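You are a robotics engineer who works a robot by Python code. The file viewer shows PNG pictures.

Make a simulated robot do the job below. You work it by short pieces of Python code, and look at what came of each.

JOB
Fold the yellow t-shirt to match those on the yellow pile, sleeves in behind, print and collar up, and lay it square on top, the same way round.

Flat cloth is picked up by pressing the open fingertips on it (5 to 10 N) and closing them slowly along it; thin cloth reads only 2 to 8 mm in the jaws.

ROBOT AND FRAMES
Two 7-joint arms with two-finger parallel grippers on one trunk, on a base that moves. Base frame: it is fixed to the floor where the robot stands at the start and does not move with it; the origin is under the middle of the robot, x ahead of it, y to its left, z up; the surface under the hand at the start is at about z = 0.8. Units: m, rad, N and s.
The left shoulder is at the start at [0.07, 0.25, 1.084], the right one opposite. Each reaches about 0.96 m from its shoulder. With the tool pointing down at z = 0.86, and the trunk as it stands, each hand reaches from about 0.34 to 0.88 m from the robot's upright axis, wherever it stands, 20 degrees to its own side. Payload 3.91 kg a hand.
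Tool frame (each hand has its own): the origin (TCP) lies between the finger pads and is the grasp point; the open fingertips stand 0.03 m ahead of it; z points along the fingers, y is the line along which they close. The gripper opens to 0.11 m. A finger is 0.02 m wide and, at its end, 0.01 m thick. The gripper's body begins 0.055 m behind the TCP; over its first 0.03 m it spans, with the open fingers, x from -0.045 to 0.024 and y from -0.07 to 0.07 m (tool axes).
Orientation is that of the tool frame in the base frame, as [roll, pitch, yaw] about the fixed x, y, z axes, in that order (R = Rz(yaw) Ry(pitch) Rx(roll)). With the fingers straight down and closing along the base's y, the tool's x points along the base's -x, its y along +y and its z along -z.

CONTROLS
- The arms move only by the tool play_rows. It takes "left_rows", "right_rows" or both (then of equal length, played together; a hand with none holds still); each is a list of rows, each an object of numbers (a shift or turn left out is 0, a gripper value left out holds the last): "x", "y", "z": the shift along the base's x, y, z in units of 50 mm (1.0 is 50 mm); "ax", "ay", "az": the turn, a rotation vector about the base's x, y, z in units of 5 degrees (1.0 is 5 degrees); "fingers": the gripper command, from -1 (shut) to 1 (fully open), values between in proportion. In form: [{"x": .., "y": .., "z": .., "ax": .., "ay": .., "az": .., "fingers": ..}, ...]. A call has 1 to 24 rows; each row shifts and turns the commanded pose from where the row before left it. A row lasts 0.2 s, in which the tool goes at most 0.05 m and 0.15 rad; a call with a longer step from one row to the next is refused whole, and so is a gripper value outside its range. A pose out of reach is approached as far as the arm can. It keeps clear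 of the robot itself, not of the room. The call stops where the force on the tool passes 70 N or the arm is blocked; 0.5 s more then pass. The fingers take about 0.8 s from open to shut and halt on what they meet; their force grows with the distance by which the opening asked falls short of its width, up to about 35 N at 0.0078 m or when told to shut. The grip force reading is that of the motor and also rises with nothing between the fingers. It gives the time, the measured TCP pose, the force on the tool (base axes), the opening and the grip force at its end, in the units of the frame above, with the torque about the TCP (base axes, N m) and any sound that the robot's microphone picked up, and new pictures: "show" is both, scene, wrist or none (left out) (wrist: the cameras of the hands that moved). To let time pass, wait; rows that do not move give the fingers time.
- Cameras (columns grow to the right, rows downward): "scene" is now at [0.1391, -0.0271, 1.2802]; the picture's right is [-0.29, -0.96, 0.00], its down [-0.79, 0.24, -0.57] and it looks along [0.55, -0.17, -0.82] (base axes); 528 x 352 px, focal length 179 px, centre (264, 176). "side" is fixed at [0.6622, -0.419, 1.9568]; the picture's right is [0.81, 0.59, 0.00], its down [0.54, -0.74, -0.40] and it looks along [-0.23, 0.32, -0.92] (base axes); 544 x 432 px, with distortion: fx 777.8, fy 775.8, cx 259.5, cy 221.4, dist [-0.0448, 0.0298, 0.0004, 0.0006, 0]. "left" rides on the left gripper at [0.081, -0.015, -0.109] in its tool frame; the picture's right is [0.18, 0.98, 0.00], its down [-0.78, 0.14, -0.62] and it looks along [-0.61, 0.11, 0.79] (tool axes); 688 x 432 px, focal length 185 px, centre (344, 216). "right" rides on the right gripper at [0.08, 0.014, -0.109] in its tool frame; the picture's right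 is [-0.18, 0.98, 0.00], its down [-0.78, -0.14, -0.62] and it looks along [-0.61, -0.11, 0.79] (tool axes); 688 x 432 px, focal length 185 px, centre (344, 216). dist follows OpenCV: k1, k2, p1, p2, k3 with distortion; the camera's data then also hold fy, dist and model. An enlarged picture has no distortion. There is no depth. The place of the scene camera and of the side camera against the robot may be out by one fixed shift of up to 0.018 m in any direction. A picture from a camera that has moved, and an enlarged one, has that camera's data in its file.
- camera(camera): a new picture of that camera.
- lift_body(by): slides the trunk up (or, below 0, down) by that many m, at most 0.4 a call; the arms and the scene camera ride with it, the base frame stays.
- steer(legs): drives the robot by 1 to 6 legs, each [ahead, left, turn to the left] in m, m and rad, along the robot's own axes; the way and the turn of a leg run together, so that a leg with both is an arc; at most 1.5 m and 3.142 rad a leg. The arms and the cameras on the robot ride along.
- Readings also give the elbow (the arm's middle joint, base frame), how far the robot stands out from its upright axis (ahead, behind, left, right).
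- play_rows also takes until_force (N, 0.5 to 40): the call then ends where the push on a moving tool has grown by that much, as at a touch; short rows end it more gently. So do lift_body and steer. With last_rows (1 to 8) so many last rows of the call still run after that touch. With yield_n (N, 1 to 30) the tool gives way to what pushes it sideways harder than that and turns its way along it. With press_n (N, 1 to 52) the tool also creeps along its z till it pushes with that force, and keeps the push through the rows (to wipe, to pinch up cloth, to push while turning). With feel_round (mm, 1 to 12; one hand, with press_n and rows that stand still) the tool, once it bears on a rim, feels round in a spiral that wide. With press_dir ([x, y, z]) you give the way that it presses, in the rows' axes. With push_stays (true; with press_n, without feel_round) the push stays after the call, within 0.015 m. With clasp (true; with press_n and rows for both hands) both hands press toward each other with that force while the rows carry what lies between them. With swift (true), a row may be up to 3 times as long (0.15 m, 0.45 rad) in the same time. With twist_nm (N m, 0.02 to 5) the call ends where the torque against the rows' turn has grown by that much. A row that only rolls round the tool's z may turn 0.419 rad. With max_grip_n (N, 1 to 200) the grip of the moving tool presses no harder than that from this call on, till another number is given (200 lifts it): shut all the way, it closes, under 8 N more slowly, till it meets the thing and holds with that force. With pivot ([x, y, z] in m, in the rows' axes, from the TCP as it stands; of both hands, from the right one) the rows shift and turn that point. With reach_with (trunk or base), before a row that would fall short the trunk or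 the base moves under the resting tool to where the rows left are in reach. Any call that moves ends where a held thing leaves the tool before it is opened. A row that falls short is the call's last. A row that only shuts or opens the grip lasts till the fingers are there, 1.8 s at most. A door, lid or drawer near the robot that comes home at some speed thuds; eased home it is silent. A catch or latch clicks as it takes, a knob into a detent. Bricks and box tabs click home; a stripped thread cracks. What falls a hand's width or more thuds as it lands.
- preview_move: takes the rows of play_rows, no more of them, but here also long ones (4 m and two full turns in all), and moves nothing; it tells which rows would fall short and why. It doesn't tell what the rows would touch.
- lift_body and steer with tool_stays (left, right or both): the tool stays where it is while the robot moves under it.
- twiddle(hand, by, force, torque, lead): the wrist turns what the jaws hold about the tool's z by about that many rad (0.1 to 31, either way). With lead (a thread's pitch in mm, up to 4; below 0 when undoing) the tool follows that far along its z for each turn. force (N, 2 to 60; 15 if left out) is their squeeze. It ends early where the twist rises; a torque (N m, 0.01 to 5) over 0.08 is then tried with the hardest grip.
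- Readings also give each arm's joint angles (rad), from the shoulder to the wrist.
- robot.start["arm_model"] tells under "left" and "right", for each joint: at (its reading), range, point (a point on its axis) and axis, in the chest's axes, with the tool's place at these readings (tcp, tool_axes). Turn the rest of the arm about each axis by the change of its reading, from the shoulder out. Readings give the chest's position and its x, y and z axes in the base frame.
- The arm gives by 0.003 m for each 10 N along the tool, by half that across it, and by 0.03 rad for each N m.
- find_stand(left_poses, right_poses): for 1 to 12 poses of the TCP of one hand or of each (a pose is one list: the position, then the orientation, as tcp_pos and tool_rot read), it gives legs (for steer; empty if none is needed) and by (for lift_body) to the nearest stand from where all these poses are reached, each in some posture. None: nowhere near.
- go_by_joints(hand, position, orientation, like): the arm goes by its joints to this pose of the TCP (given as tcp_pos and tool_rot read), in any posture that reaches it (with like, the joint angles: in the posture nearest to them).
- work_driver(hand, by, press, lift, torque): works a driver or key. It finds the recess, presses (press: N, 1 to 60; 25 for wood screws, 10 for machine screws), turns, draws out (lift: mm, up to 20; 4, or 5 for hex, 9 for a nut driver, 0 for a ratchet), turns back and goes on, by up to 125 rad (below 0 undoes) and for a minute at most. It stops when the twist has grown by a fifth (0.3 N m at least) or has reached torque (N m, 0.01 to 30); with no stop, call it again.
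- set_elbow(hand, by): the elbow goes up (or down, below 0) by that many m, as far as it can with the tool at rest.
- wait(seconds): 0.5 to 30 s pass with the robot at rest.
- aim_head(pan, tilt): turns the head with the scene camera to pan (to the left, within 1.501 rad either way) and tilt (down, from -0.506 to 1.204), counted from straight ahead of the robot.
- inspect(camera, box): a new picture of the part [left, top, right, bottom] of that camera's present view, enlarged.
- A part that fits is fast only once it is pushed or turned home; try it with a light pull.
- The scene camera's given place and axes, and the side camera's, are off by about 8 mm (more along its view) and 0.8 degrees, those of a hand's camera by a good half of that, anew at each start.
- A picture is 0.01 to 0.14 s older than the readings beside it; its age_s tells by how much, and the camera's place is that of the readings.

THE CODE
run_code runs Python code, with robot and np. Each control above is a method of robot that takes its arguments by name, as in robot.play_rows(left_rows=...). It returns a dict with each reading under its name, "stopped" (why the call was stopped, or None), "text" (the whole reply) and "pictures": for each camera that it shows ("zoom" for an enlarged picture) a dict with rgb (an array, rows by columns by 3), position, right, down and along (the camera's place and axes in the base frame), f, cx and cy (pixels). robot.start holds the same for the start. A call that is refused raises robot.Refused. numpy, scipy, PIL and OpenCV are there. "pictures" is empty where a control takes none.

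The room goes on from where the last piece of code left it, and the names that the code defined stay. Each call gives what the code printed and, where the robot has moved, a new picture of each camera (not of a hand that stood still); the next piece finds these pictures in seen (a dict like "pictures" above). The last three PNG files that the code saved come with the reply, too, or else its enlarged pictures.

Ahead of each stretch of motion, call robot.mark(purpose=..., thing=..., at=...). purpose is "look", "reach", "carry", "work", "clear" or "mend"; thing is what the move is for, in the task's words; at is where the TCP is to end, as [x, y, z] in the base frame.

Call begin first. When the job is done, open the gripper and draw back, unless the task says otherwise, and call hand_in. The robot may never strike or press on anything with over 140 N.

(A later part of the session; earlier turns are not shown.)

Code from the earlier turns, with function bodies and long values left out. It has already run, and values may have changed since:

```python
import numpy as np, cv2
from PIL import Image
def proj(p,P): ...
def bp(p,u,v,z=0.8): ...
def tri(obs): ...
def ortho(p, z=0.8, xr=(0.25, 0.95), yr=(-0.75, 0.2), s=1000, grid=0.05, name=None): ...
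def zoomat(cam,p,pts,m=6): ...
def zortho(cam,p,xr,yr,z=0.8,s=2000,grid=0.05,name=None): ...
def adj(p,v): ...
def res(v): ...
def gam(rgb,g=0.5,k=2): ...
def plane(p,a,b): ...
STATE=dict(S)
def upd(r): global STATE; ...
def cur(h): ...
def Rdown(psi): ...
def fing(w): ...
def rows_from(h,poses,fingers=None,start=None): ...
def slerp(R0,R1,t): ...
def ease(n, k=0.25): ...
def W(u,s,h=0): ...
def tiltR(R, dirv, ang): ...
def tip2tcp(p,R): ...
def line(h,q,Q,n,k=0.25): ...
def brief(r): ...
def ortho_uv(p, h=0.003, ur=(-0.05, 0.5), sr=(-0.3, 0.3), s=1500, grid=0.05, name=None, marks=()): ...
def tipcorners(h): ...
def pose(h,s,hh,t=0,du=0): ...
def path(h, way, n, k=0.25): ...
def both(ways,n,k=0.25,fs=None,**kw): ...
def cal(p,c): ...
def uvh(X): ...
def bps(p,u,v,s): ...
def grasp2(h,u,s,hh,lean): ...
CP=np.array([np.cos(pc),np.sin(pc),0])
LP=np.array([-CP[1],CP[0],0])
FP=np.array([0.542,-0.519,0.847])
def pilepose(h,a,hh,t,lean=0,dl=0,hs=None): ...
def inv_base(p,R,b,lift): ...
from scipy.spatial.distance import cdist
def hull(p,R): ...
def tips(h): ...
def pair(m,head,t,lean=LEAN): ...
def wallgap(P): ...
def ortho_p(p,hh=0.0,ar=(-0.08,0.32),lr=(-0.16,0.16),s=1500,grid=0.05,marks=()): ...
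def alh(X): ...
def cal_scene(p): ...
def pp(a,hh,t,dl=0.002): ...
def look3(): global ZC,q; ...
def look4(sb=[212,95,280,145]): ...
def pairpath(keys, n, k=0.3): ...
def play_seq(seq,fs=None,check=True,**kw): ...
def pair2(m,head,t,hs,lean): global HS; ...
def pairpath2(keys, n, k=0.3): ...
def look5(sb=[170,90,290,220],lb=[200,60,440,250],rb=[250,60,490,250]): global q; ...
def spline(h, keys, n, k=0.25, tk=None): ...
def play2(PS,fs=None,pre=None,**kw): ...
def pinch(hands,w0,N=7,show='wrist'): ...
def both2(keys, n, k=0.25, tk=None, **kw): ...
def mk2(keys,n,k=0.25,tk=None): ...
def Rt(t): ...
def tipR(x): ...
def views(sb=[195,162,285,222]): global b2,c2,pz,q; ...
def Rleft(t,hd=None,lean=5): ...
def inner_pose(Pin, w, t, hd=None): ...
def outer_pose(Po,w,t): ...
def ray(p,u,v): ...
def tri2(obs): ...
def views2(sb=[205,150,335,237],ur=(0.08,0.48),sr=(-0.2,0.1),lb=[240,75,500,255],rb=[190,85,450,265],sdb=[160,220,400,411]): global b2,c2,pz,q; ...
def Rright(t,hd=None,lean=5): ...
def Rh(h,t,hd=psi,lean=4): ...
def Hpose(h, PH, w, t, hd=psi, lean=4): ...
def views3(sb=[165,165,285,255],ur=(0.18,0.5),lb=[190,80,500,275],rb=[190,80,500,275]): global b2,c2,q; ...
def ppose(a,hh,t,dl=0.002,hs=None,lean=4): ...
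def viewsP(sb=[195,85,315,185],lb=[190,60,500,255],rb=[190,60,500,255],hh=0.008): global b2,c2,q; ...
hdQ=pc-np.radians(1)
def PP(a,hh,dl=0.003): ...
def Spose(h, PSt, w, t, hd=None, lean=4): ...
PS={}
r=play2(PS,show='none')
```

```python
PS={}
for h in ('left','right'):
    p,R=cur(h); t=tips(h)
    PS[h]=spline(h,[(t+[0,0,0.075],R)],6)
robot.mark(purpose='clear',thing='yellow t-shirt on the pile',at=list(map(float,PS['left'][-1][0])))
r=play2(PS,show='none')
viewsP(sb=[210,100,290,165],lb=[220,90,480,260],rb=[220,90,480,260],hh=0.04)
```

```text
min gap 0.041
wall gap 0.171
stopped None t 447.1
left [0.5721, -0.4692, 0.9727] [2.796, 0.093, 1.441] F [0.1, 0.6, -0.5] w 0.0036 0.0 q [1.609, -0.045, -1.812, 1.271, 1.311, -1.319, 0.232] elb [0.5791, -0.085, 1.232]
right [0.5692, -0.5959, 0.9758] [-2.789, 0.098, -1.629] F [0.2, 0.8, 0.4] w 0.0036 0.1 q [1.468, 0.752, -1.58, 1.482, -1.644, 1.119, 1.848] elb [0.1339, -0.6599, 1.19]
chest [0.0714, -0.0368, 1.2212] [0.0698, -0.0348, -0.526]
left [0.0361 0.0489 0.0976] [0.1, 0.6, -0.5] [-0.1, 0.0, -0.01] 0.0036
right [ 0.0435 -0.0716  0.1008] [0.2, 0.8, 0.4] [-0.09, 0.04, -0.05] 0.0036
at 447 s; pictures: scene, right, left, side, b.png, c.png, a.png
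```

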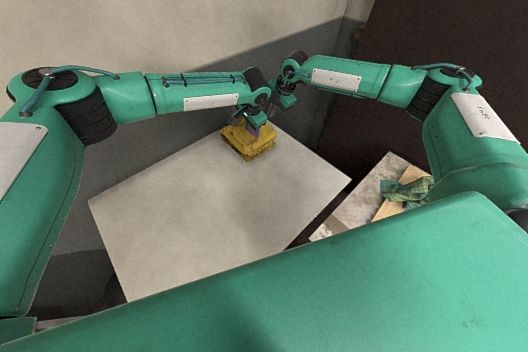

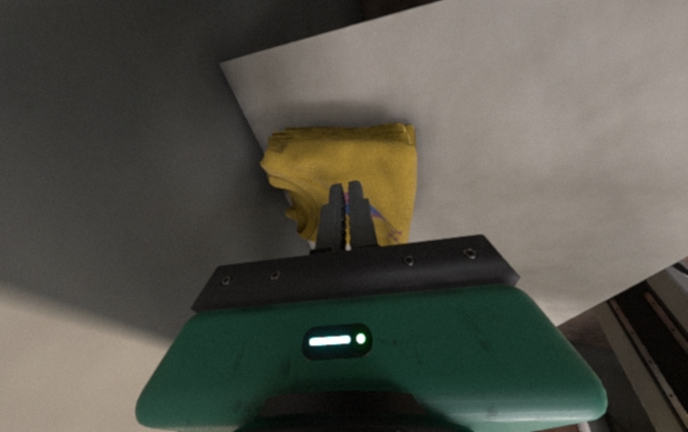

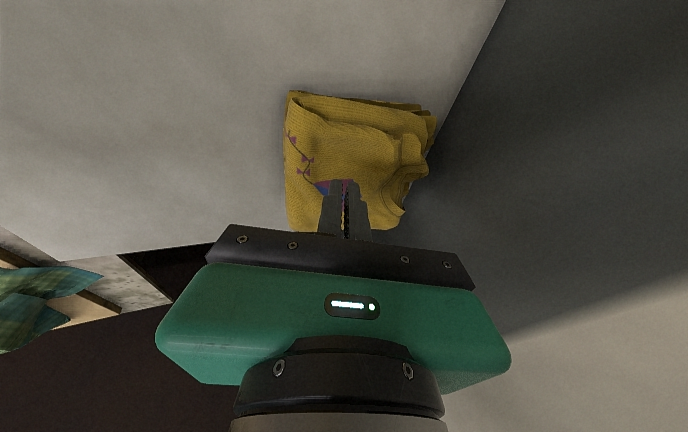

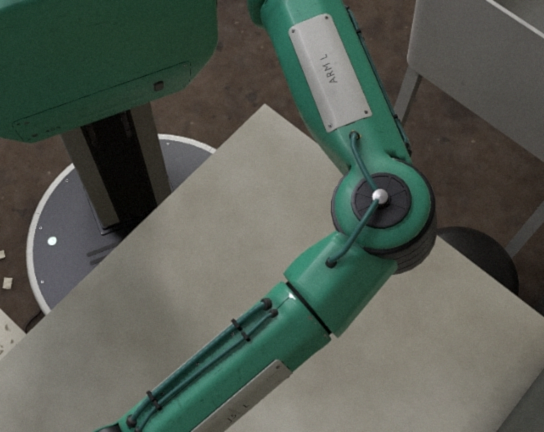

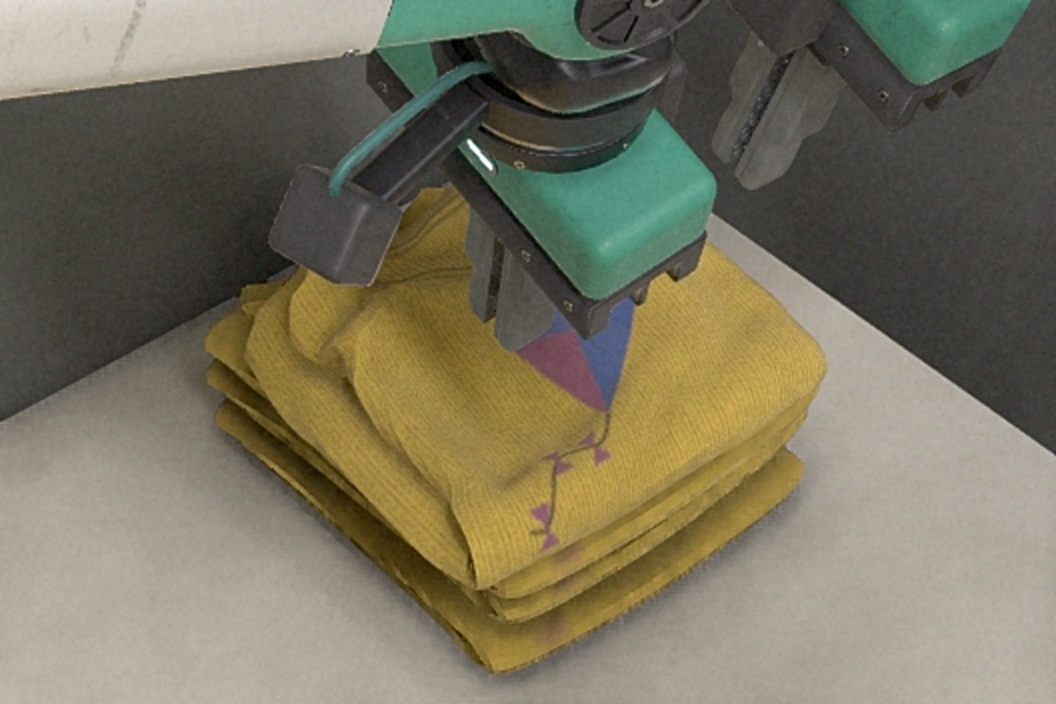

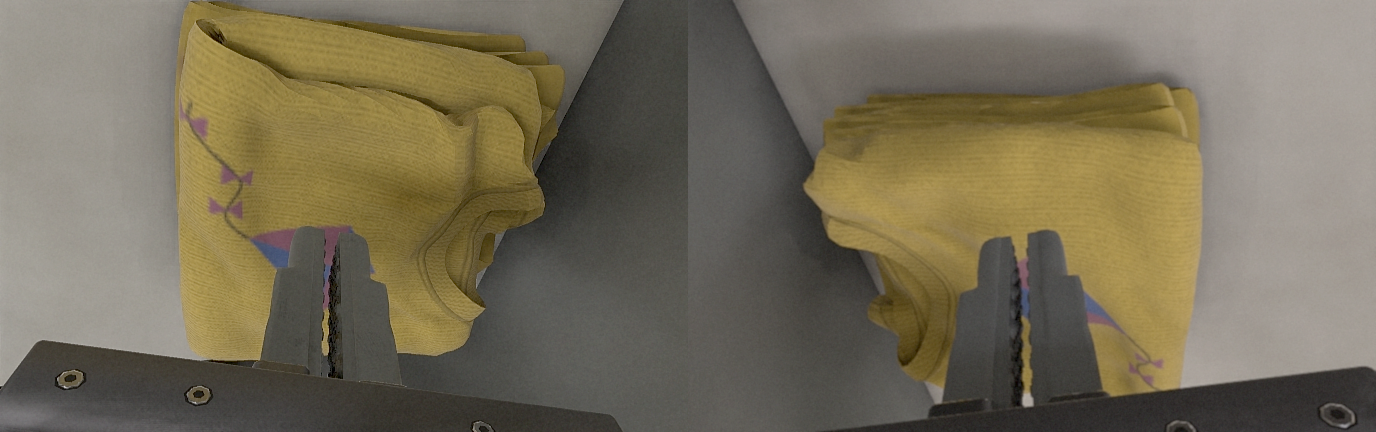

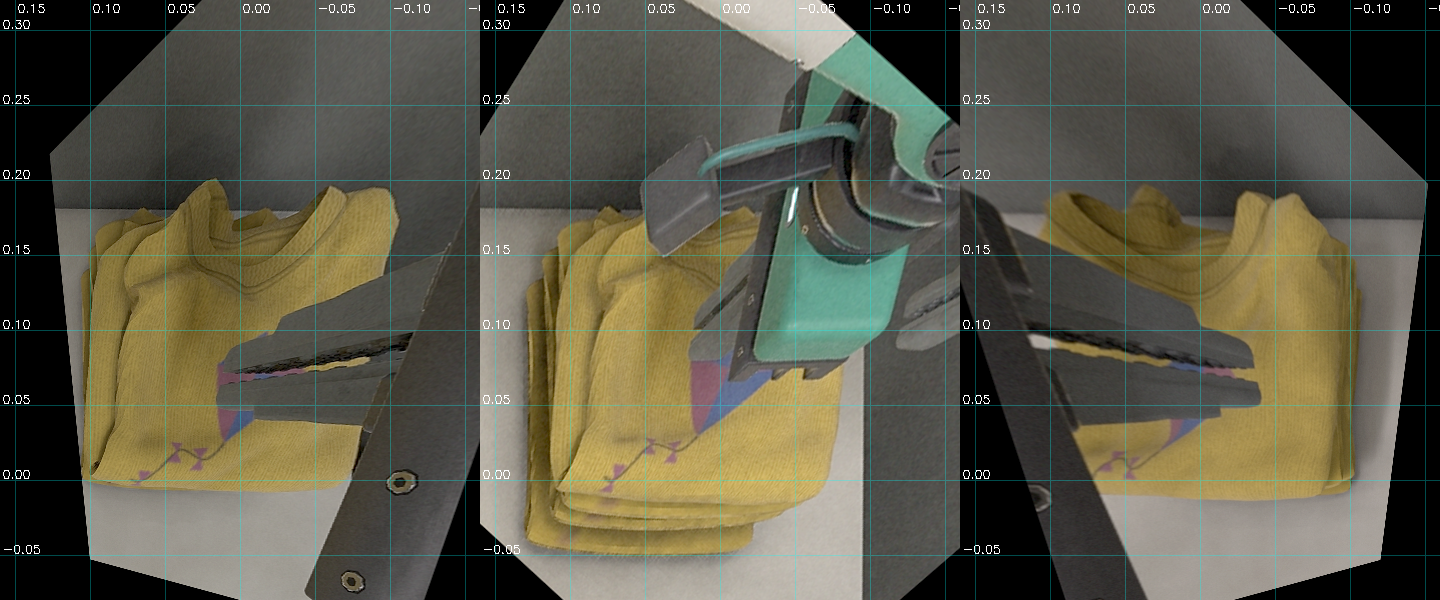

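```python
cL=robot.inspect(camera='left',box=[275,80,455,245])['pictures']['zoom']
cR=robot.inspect(camera='right',box=[250,110,430,260])['pictures']['zoom']
print(cL['rgb'].shape,cR['rgb'].shape)
Image.fromarray(gam(cL['rgb'],0.65,2)).save('a.png')
Image.fromarray(gam(cR['rgb'],0.65,2)).save('b.png')
print(cL['position'],alh(np.array(cL['position'])),alh(np.array(cR['position'])))
```

```text
(432, 688, 3) (432, 688, 3)
[ 0.5342 -0.3736  1.061 ] [-0.0192  0.1443  0.214 ] [-0.0158 -0.1645  0.2176]
at 447 s; pictures: a.png, b.png
```

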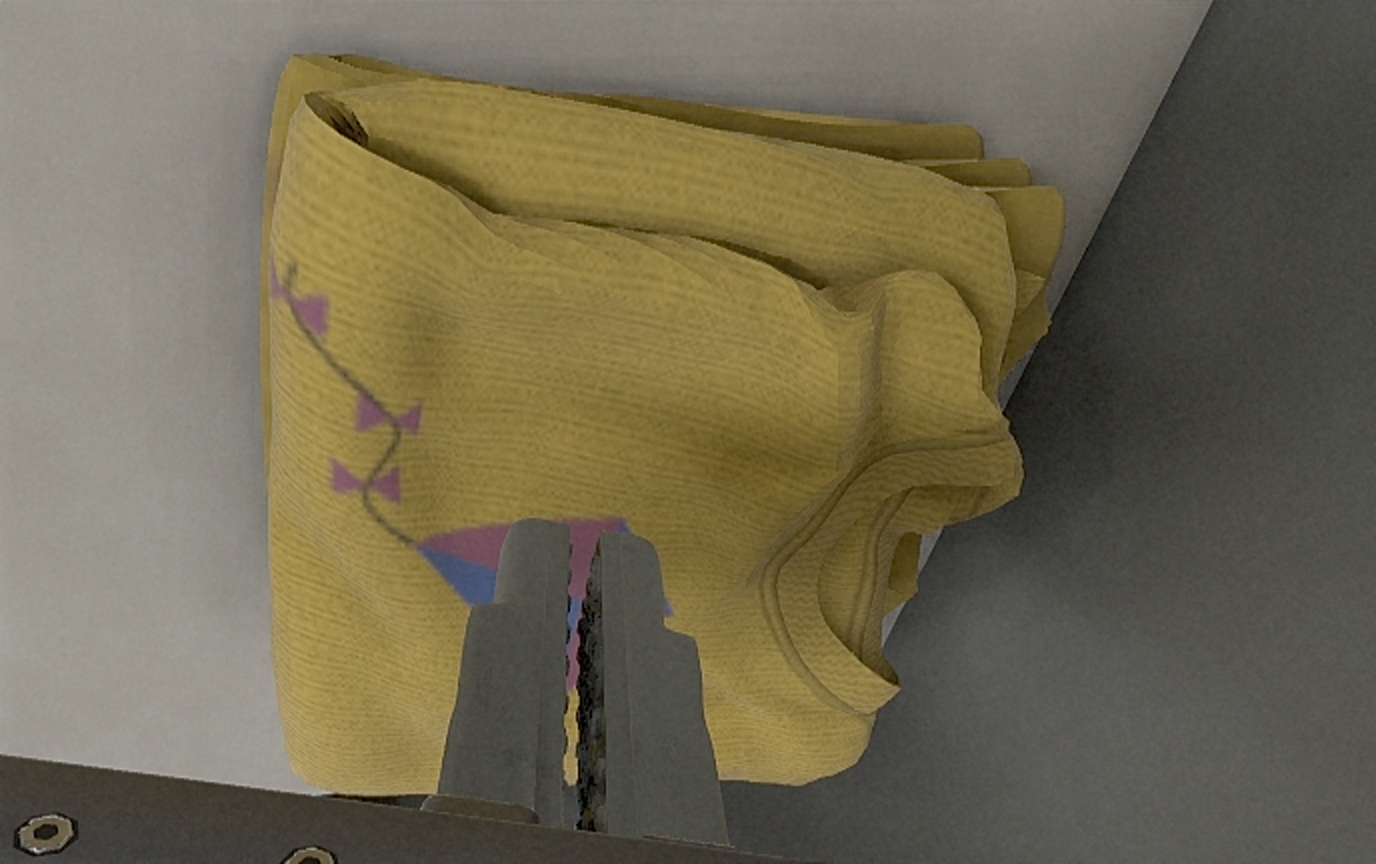

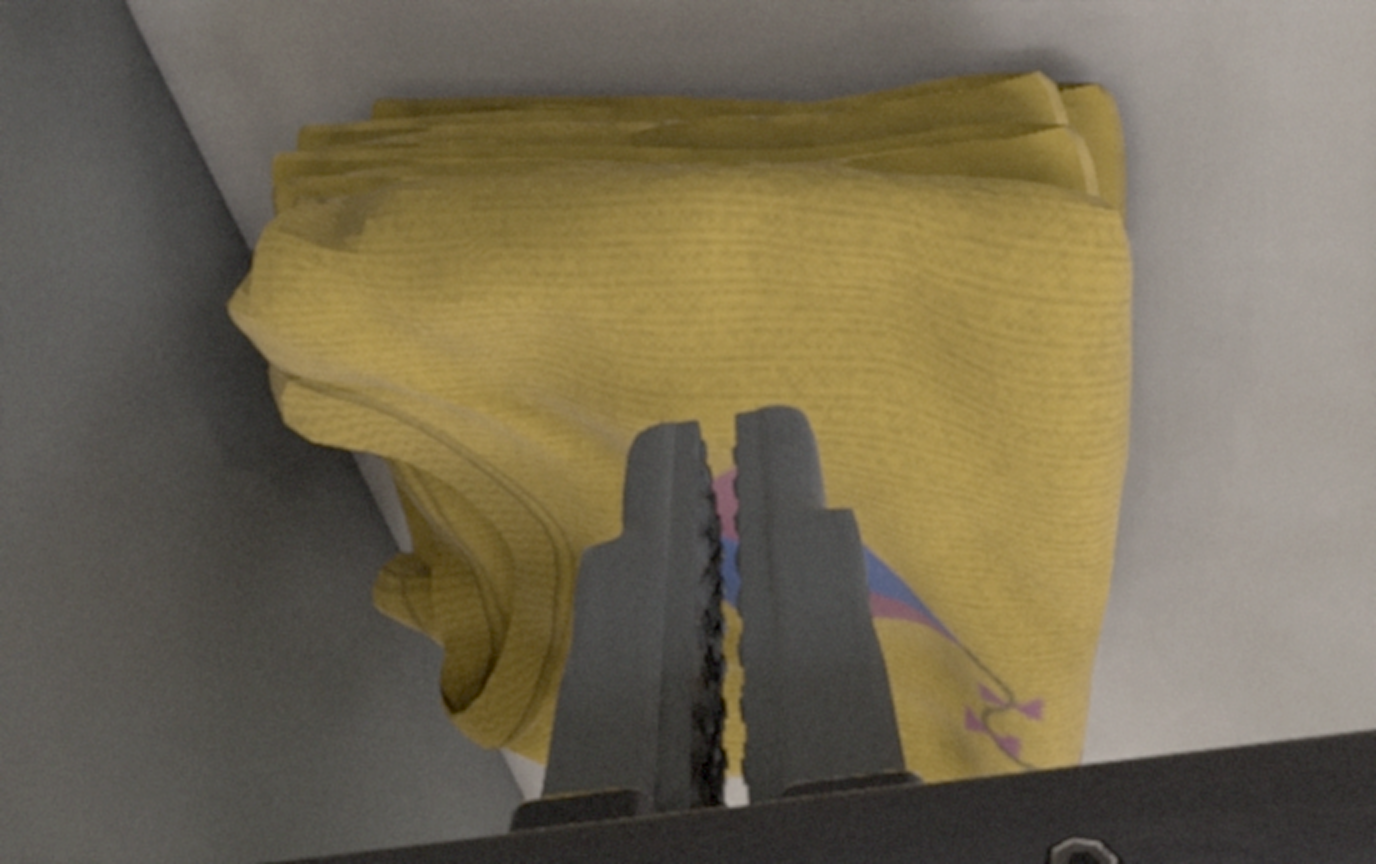

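```python
for nm,(l,r_) in dict(kite=((416,545),(955,637)),bow1=((366,486),(1010,705)),bow2=((392,418),(985,722)),rcollar=((900,685),(288,420)),lcollar=((1020,490),(445,700)),lcollar_out=((1008,432),(495,746)),rcollar_out=((876,714),(285,378)),neck_in=((820,590),(510,600))).items():
    X,e=tri([(cL,l[0]/2,l[1]/2),(cR,r_[0]/2,r_[1]/2)]); print(nm,alh(X),e)
def onplane(p,u,v,hh):
    d=ray(p,u,v); o=np.array(p['position']); t=(FP[2]+hh-o[2])/d[2]; return alh(o+t*d)
print('left cam')
for nm,(u,v),hs in [('fold L corner',(305,95),[0.015,0.025,0.035]),('hem L corner',(990,195),[0.015,0.02,0.03]),('pile top L shoulder',(1060,190),[0.0,0.005,0.01]),('top L shoulder',(930,272),[0.03,0.04,0.05]),('wave',(860,340),[0.04,0.05]),('top L edge',(650,232),[0.025,0.035]),('bot L edge',(650,110),[0.012,0.02])]:
    print(nm,[onplane(cL,u/2,v/2,h) for h in hs])
print('right cam')
for nm,(u,v),hs in [('fold R corner',(1118,210),[0.015,0.025,0.035]),('pile top R fold',(1075,130),[0.0,0.005,0.01]),('pile top R shoulder',(275,155),[0.0,0.005,0.01]),('top R shoulder',(275,225),[0.02,0.03,0.04]),('R shoulder tip',(230,305),[0.03,0.04,0.05]),('R edge',(700,165),[0.02,0.03])]:
    print(nm,[onplane(cR,u/2,v/2,h) for h in hs])
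```

```text
kite [0.0214 0.0209 0.0432] [array([-2.3, -0.1]), array([-2.1,  0.1])]
bow1 [0.0091 0.0384 0.0472] [array([-4.6, -0.1]), array([-3.7, -0. ])]
bow2 [0.0151 0.0508 0.0433] [array([-3.1, -0.2]), array([-2.3,  0. ])]
rcollar [ 0.1774 -0.0395  0.0481] [array([4.2, 2.1]), array([ 5.3, -2.4])]
lcollar [0.1586 0.043  0.066 ] [array([1.9, 0.8]), array([ 1.5, -0.8])]
lcollar_out [0.1461 0.0584 0.0674] [array([4.5, 1.8]), array([ 3.1, -1.7])]
rcollar_out [ 0.1728 -0.0511  0.0479] [array([2.8, 1.4]), array([ 3.8, -1.7])]
neck_in [0.1264 0.0078 0.0561] [array([6.7, 2.7]), array([ 6.6, -2.8])]
left cam
fold L corner [array([0.0051, 0.0967, 0.015 ]), array([0.0039, 0.0991, 0.025 ]), array([0.0027, 0.1015, 0.035 ])]
hem L corner [array([0.1595, 0.0902, 0.015 ]), array([0.155 , 0.0916, 0.02  ]), array([0.146 , 0.0943, 0.03  ])]
pile top L shoulder [array([0.194 , 0.0886, 0.    ]), array([0.1891, 0.0899, 0.005 ]), array([0.1841, 0.0912, 0.01  ])]
top L shoulder [array([0.1385, 0.0778, 0.03  ]), array([0.1299, 0.0814, 0.04  ]), array([0.1214, 0.085 , 0.05  ])]
wave [array([0.1187, 0.0664, 0.04  ]), array([0.1108, 0.0709, 0.05  ])]
top L edge [array([0.0709, 0.081 , 0.025 ]), array([0.0661, 0.0843, 0.035 ])]
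bot L edge [array([0.0718, 0.0993, 0.012 ]), array([0.0682, 0.1011, 0.02  ])]
right cam
fold R corner [array([-0.0077, -0.0686,  0.015 ]), array([-0.0081, -0.0734,  0.025 ]), array([-0.0085, -0.0781,  0.035 ])]
pile top R fold [array([ 0.0017, -0.0778,  0.    ]), array([ 0.0013, -0.0798,  0.005 ]), array([ 0.0009, -0.0818,  0.01  ])]
pile top R shoulder [array([ 0.1939, -0.0842,  0.    ]), array([ 0.1891, -0.086 ,  0.005 ]), array([ 0.1843, -0.0879,  0.01  ])]
top R shoulder [array([ 0.1845, -0.0751,  0.02  ]), array([ 0.1743, -0.0796,  0.03  ]), array([ 0.1642, -0.0842,  0.04  ])]
R shoulder tip [array([ 0.2009, -0.0595,  0.03  ]), array([ 0.1894, -0.0651,  0.04  ]), array([ 0.1778, -0.0707,  0.05  ])]
R edge [array([ 0.0711, -0.0835,  0.02  ]), array([ 0.0667, -0.0876,  0.03  ])]
at 447 s; pictures: none, as the robot has not moved
```

```python
qS=cal_scene(robot.inspect(camera='scene',box=[218,112,262,146])['pictures']['zoom'])
Image.fromarray(gam(qS['rgb'],0.7,2)).save('a.png')
cL2=robot.inspect(camera='left',box=[365,110,450,205])['pictures']['zoom']
Image.fromarray(gam(cL2['rgb'],0.6,2)).save('b.png')
print(alh(np.array(qS['position'])), qS['rgb'].shape)
```

```text
[-0.3888  0.3713  0.565 ] (352, 528, 3)
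at 447 s; pictures: a.png, b.png
```

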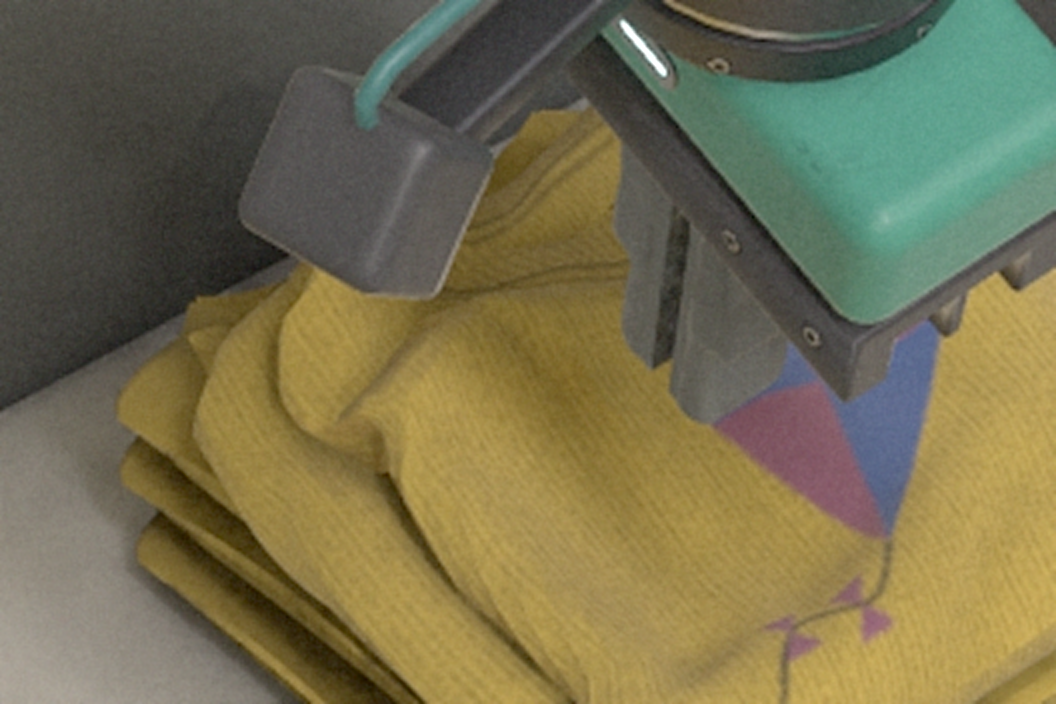

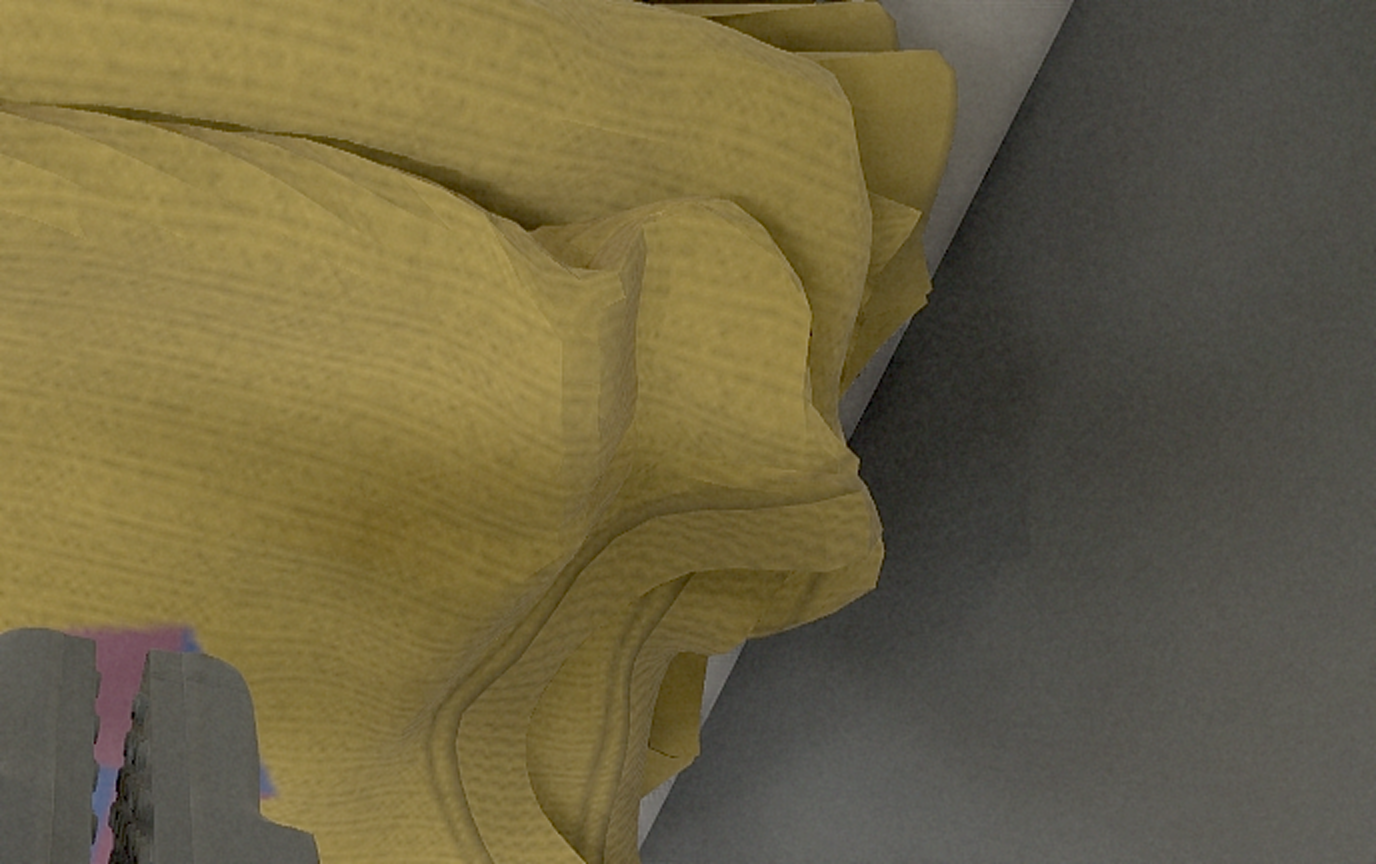

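```python
for nm,(s,l) in dict(kink=((385,435),(622,292)),valley_end=((340,418),(645,235)),sh_corner=((290,405),(735,204)),sh_edge=((282,335),(808,310)),hem=((200,425),(832,72)),pileL=((120,410),(948,58)),tip=((190,335),(920,212)),piletip=((197,298),(932,292)),edge_end=((388,472),(535,232)),collar_cross=((450,300),(600,535))).items():
    X,e=tri([(qS,s[0]/2,s[1]/2),(cL2,l[0]/2,l[1]/2)]); print(nm,alh(X),e)
# where the left fingertip is seen, as a check of the camera
print(proj(cL,tips('left'))*2, proj(qS,tips('left'))*2)
```

```text
kink [0.1211 0.0705 0.0404] [array([2.6, 0.3]), array([ 3.7, -2.6])]
valley_end [0.0975 0.0913 0.0724] [array([8.3, 1.7]), array([15.2, -9.3])]
sh_corner [0.1208 0.0886 0.0575] [array([8.3, 4. ]), array([16.7, -5.5])]
sh_edge [0.1537 0.0694 0.0421] [array([7.9, 6. ]), array([16.2, -1.6])]
hem [0.1424 0.0978 0.0418] [array([9.3, 7.2]), array([21.1, -2.7])]
pileL [0.1957 0.0897 0.0048] [array([7.1, 8.3]), array([16.4,  1.7])]
tip [0.1864 0.074  0.0222] [array([6.9, 9. ]), array([16.8,  2.9])]
piletip [ 0.23    0.0486 -0.0095] [array([4.9, 8.5]), array([12. ,  4.2])]
edge_end [0.0927 0.0862 0.0596] [array([ 6.7, -0.1]), array([ 9.8, -9.2])]
collar_cross [0.0475 0.0969 0.1371] [array([ 1.5, -1.6]), array([ 0.7, -6.2])]
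[575.63957728 592.94271782] [722.56737913 379.30036884]
at 447 s; pictures: none, as the robot has not moved
```

```python
print(onplane(cL,930/2,345/2,0.04),onplane(cL,930/2,345/2,0.03),onplane(cL,885/2,345/2,0.04),onplane(cL,978/2,345/2,0.04))
RL=cur('left')[1]
PS={'left':spline('left',[(PP(0.115,0.088,0.063),RL),(PP(0.139,0.05,0.067),RL)],7)}
robot.mark(purpose='reach',thing='left shoulder of the yellow t-shirt',at=list(map(float,PS['left'][-1][0])))
print('gap to right',round(min(cdist(hull(*a),hull(*cur('right'))).min() for a in PS['left']),3))
r=play2(PS,show='none')
viewsP(sb=[210,100,290,165],lb=[250,100,450,250],rb=[220,90,480,260],hh=0.04)
```

```text
[0.1379 0.0655 0.04  ] [0.147 0.061 0.03 ] [0.1258 0.0654 0.04  ] [0.1514 0.0658 0.04  ]
gap to right 0.042
wall gap 0.076
stopped None t 449.0
left [0.6752, -0.459, 0.9252] [2.796, 0.094, 1.442] F [-0.3, 0.3, -0.3] w 0.0036 0.0 q [1.518, -0.003, -1.826, 1.038, 1.299, -1.204, -0.009] elb [0.5878, -0.0709, 1.1951]
right [0.5684, -0.5961, 0.975] [-2.789, 0.098, -1.627] F [0.4, 0.9, 0.6] w 0.0036 0.0 q [1.468, 0.754, -1.58, 1.484, -1.644, 1.117, 1.85] elb [0.1329, -0.6609, 1.1901]
chest [0.0716, -0.0367, 1.221] [0.0698, -0.0348, -0.526]
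left [0.1381 0.0671 0.0501] [-0.3, 0.3, -0.3] [-0.07, -0.04, 0.01] 0.0036
right [ 0.0427 -0.0718  0.1   ] [0.4, 0.9, 0.6] [-0.1, 0.07, -0.05] 0.0036
at 449 s; pictures: scene, left, side, b.png, c.png, a.png
```

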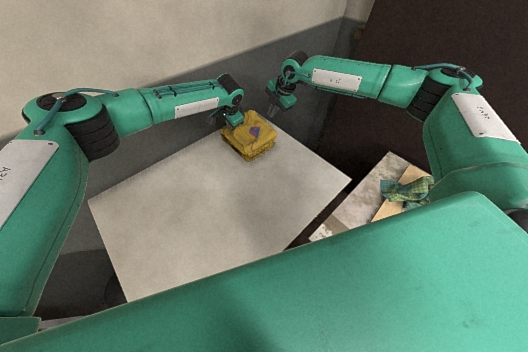

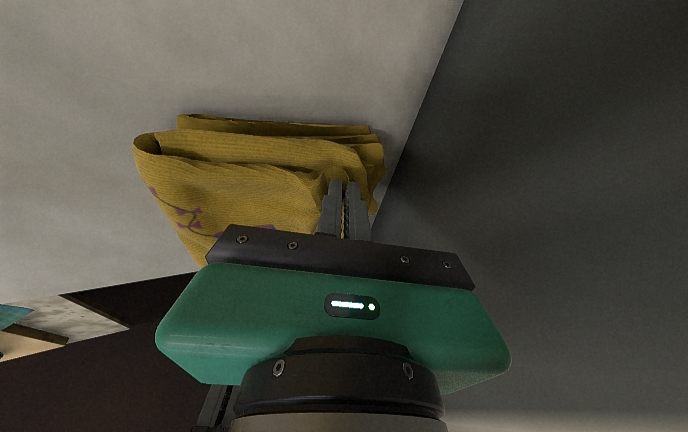

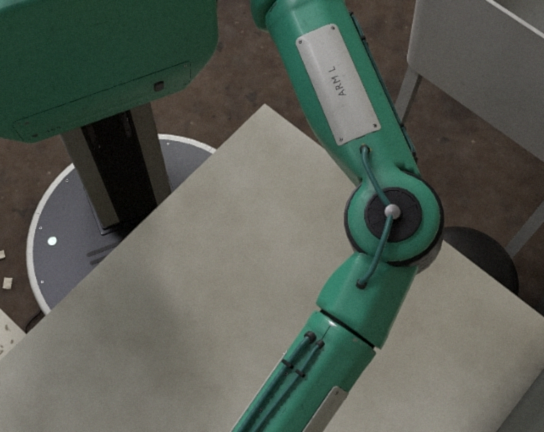

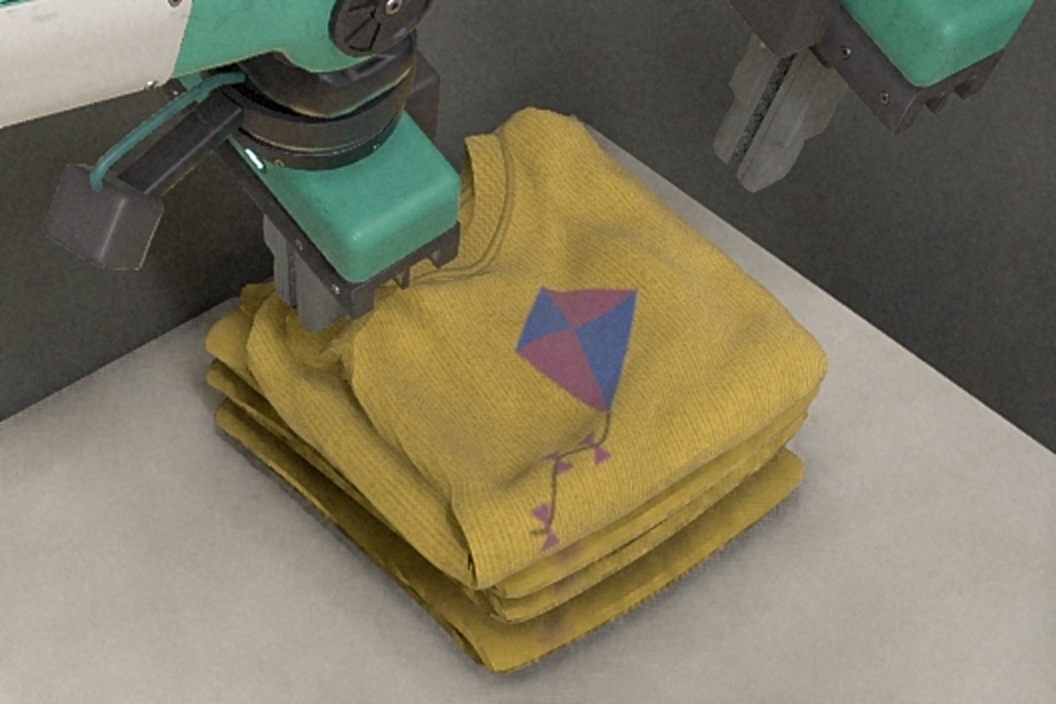

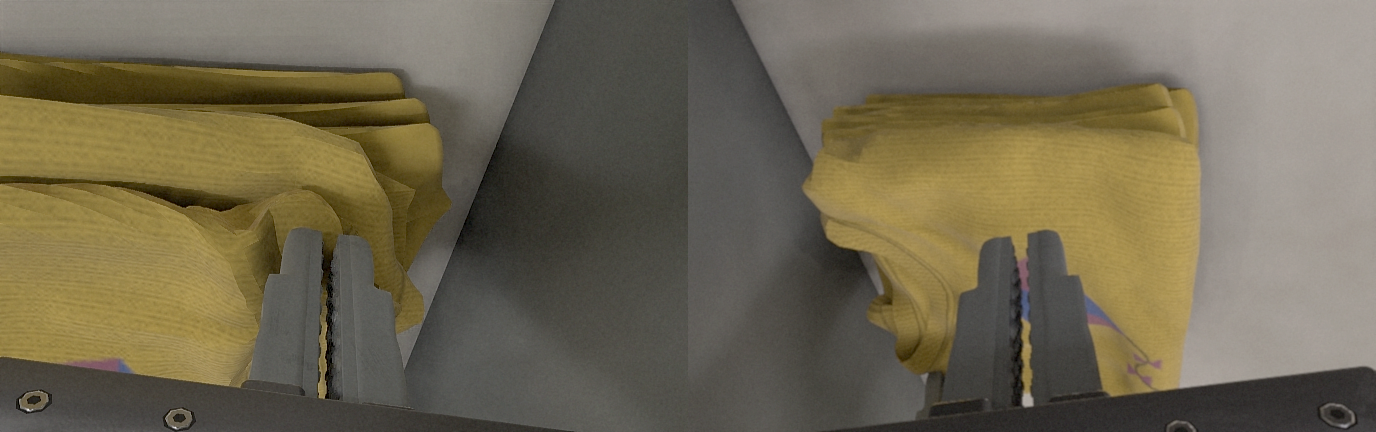

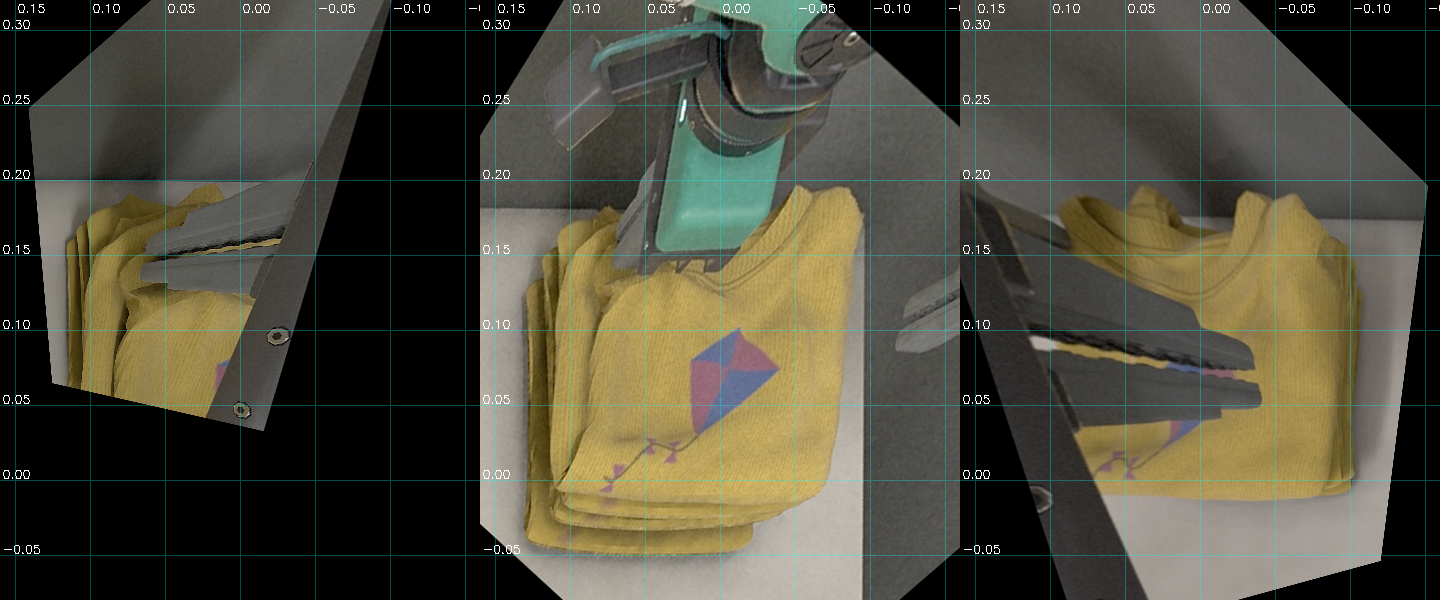

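```python
PS={'left':spline('left',[(PP(0.138,0.037,0.067),RL),(PP(0.145,0.033,0.068),RL),(PP(0.166,0.030,0.070),RL)],9)}
robot.mark(purpose='work',thing='smooth the left shoulder of the yellow t-shirt',at=list(map(float,PS['left'][-1][0])))
r=play2(PS,show='none')
viewsP(sb=[210,100,290,165],lb=[230,100,450,250],rb=[220,90,480,260],hh=0.04)
```

```text
wall gap 0.049
stopped None t 451.0
left [0.7033, -0.4588, 0.9058] [2.796, 0.094, 1.442] F [-1.1, 0.7, 0.4] w 0.0036 0.5 q [1.487, -0.019, -1.841, 0.927, 1.316, -1.155, -0.093] elb [0.584, -0.0761, 1.1821]
right [0.5684, -0.5961, 0.9747] [-2.789, 0.098, -1.627] F [0.3, 0.8, 0.5] w 0.0036 0.1 q [1.468, 0.754, -1.58, 1.484, -1.644, 1.117, 1.85] elb [0.1329, -0.6609, 1.189]
chest [0.0715, -0.0366, 1.2207] [0.0698, -0.0348, -0.526]
left [0.1661 0.0695 0.0307] [-1.1, 0.7, 0.4] [-0.09, -0.01, -0.01] 0.0036
right [ 0.0427 -0.0718  0.0997] [0.3, 0.8, 0.5] [-0.08, 0.06, -0.05] 0.0036
at 451 s; pictures: scene, left, side, b.png, c.png, a.png
```

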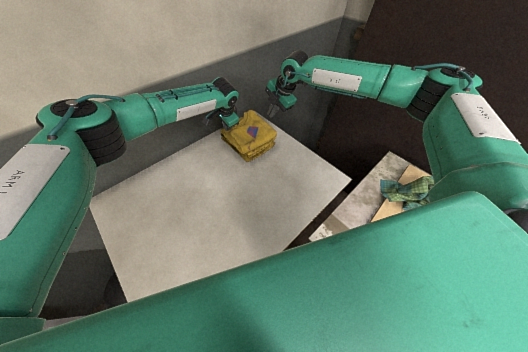

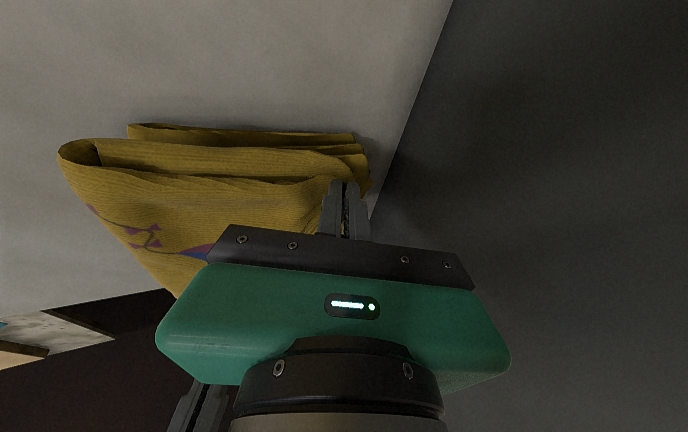

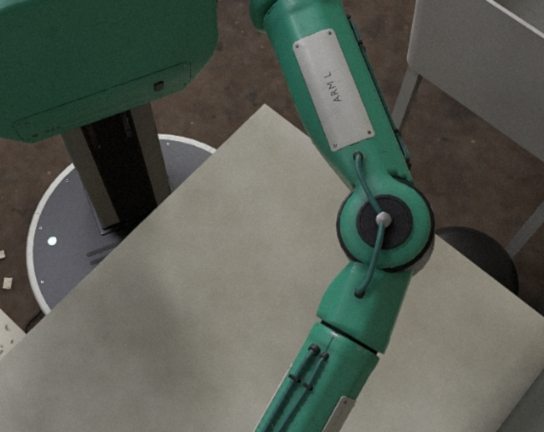

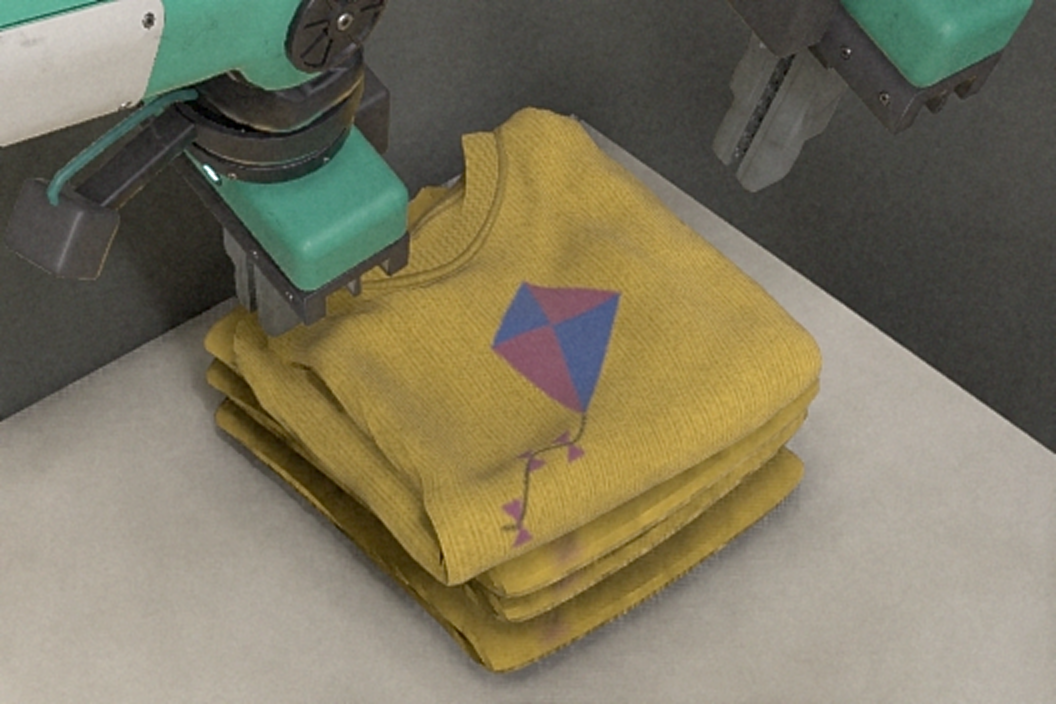

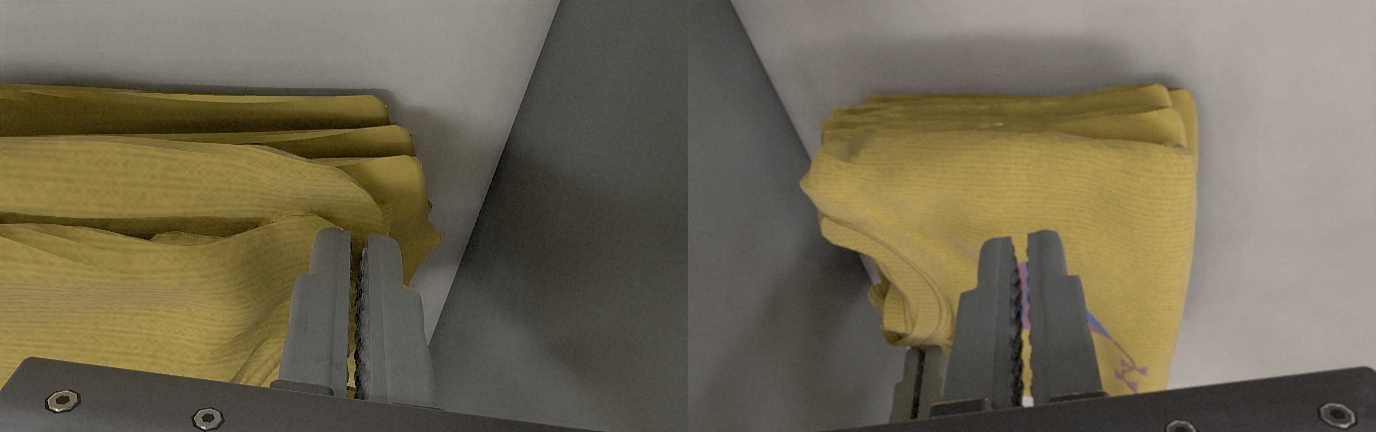

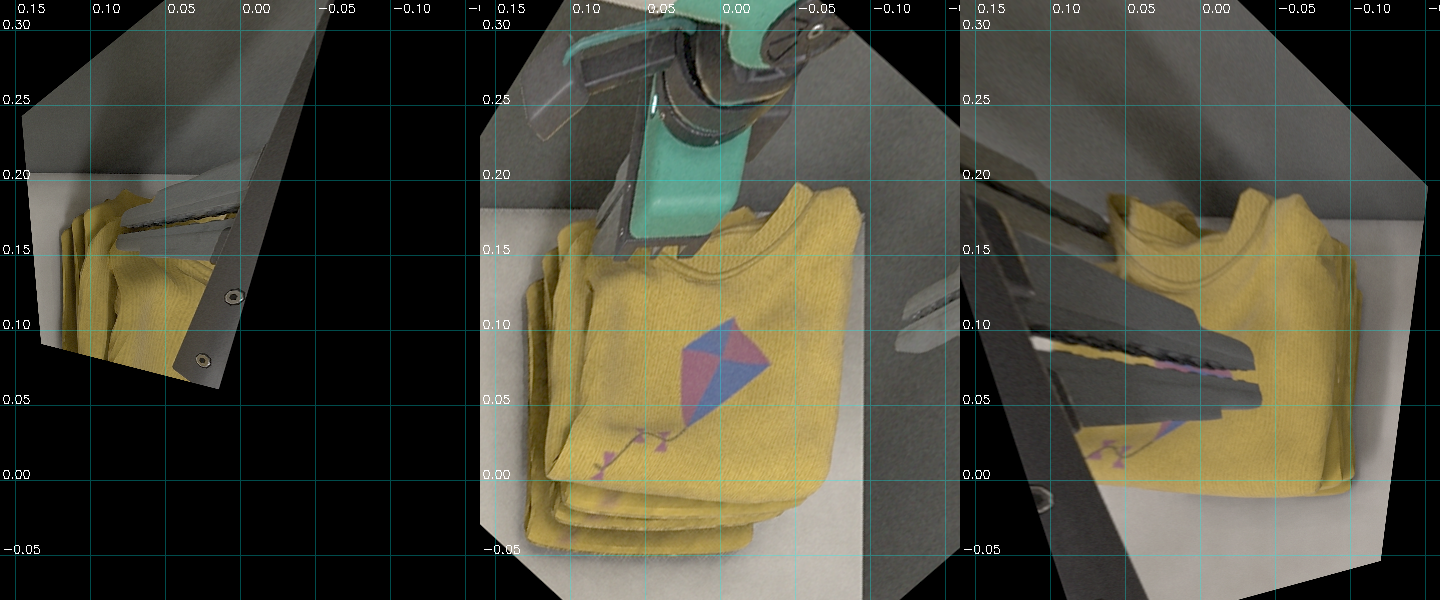

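```python
cL3=robot.inspect(camera='left',box=[40,100,240,260])['pictures']['zoom']
cR3=robot.inspect(camera='right',box=[250,110,430,260])['pictures']['zoom']
qS3=cal_scene(robot.inspect(camera='scene',box=[230,125,285,165])['pictures']['zoom'])
Image.fromarray(gam(cL3['rgb'],0.6,2)).save('a.png')
Image.fromarray(gam(cR3['rgb'],0.6,2)).save('b.png')
Image.fromarray(gam(qS3['rgb'],0.7,2)).save('c.png')
```

```text
at 451 s; pictures: a.png, b.png, c.png
```

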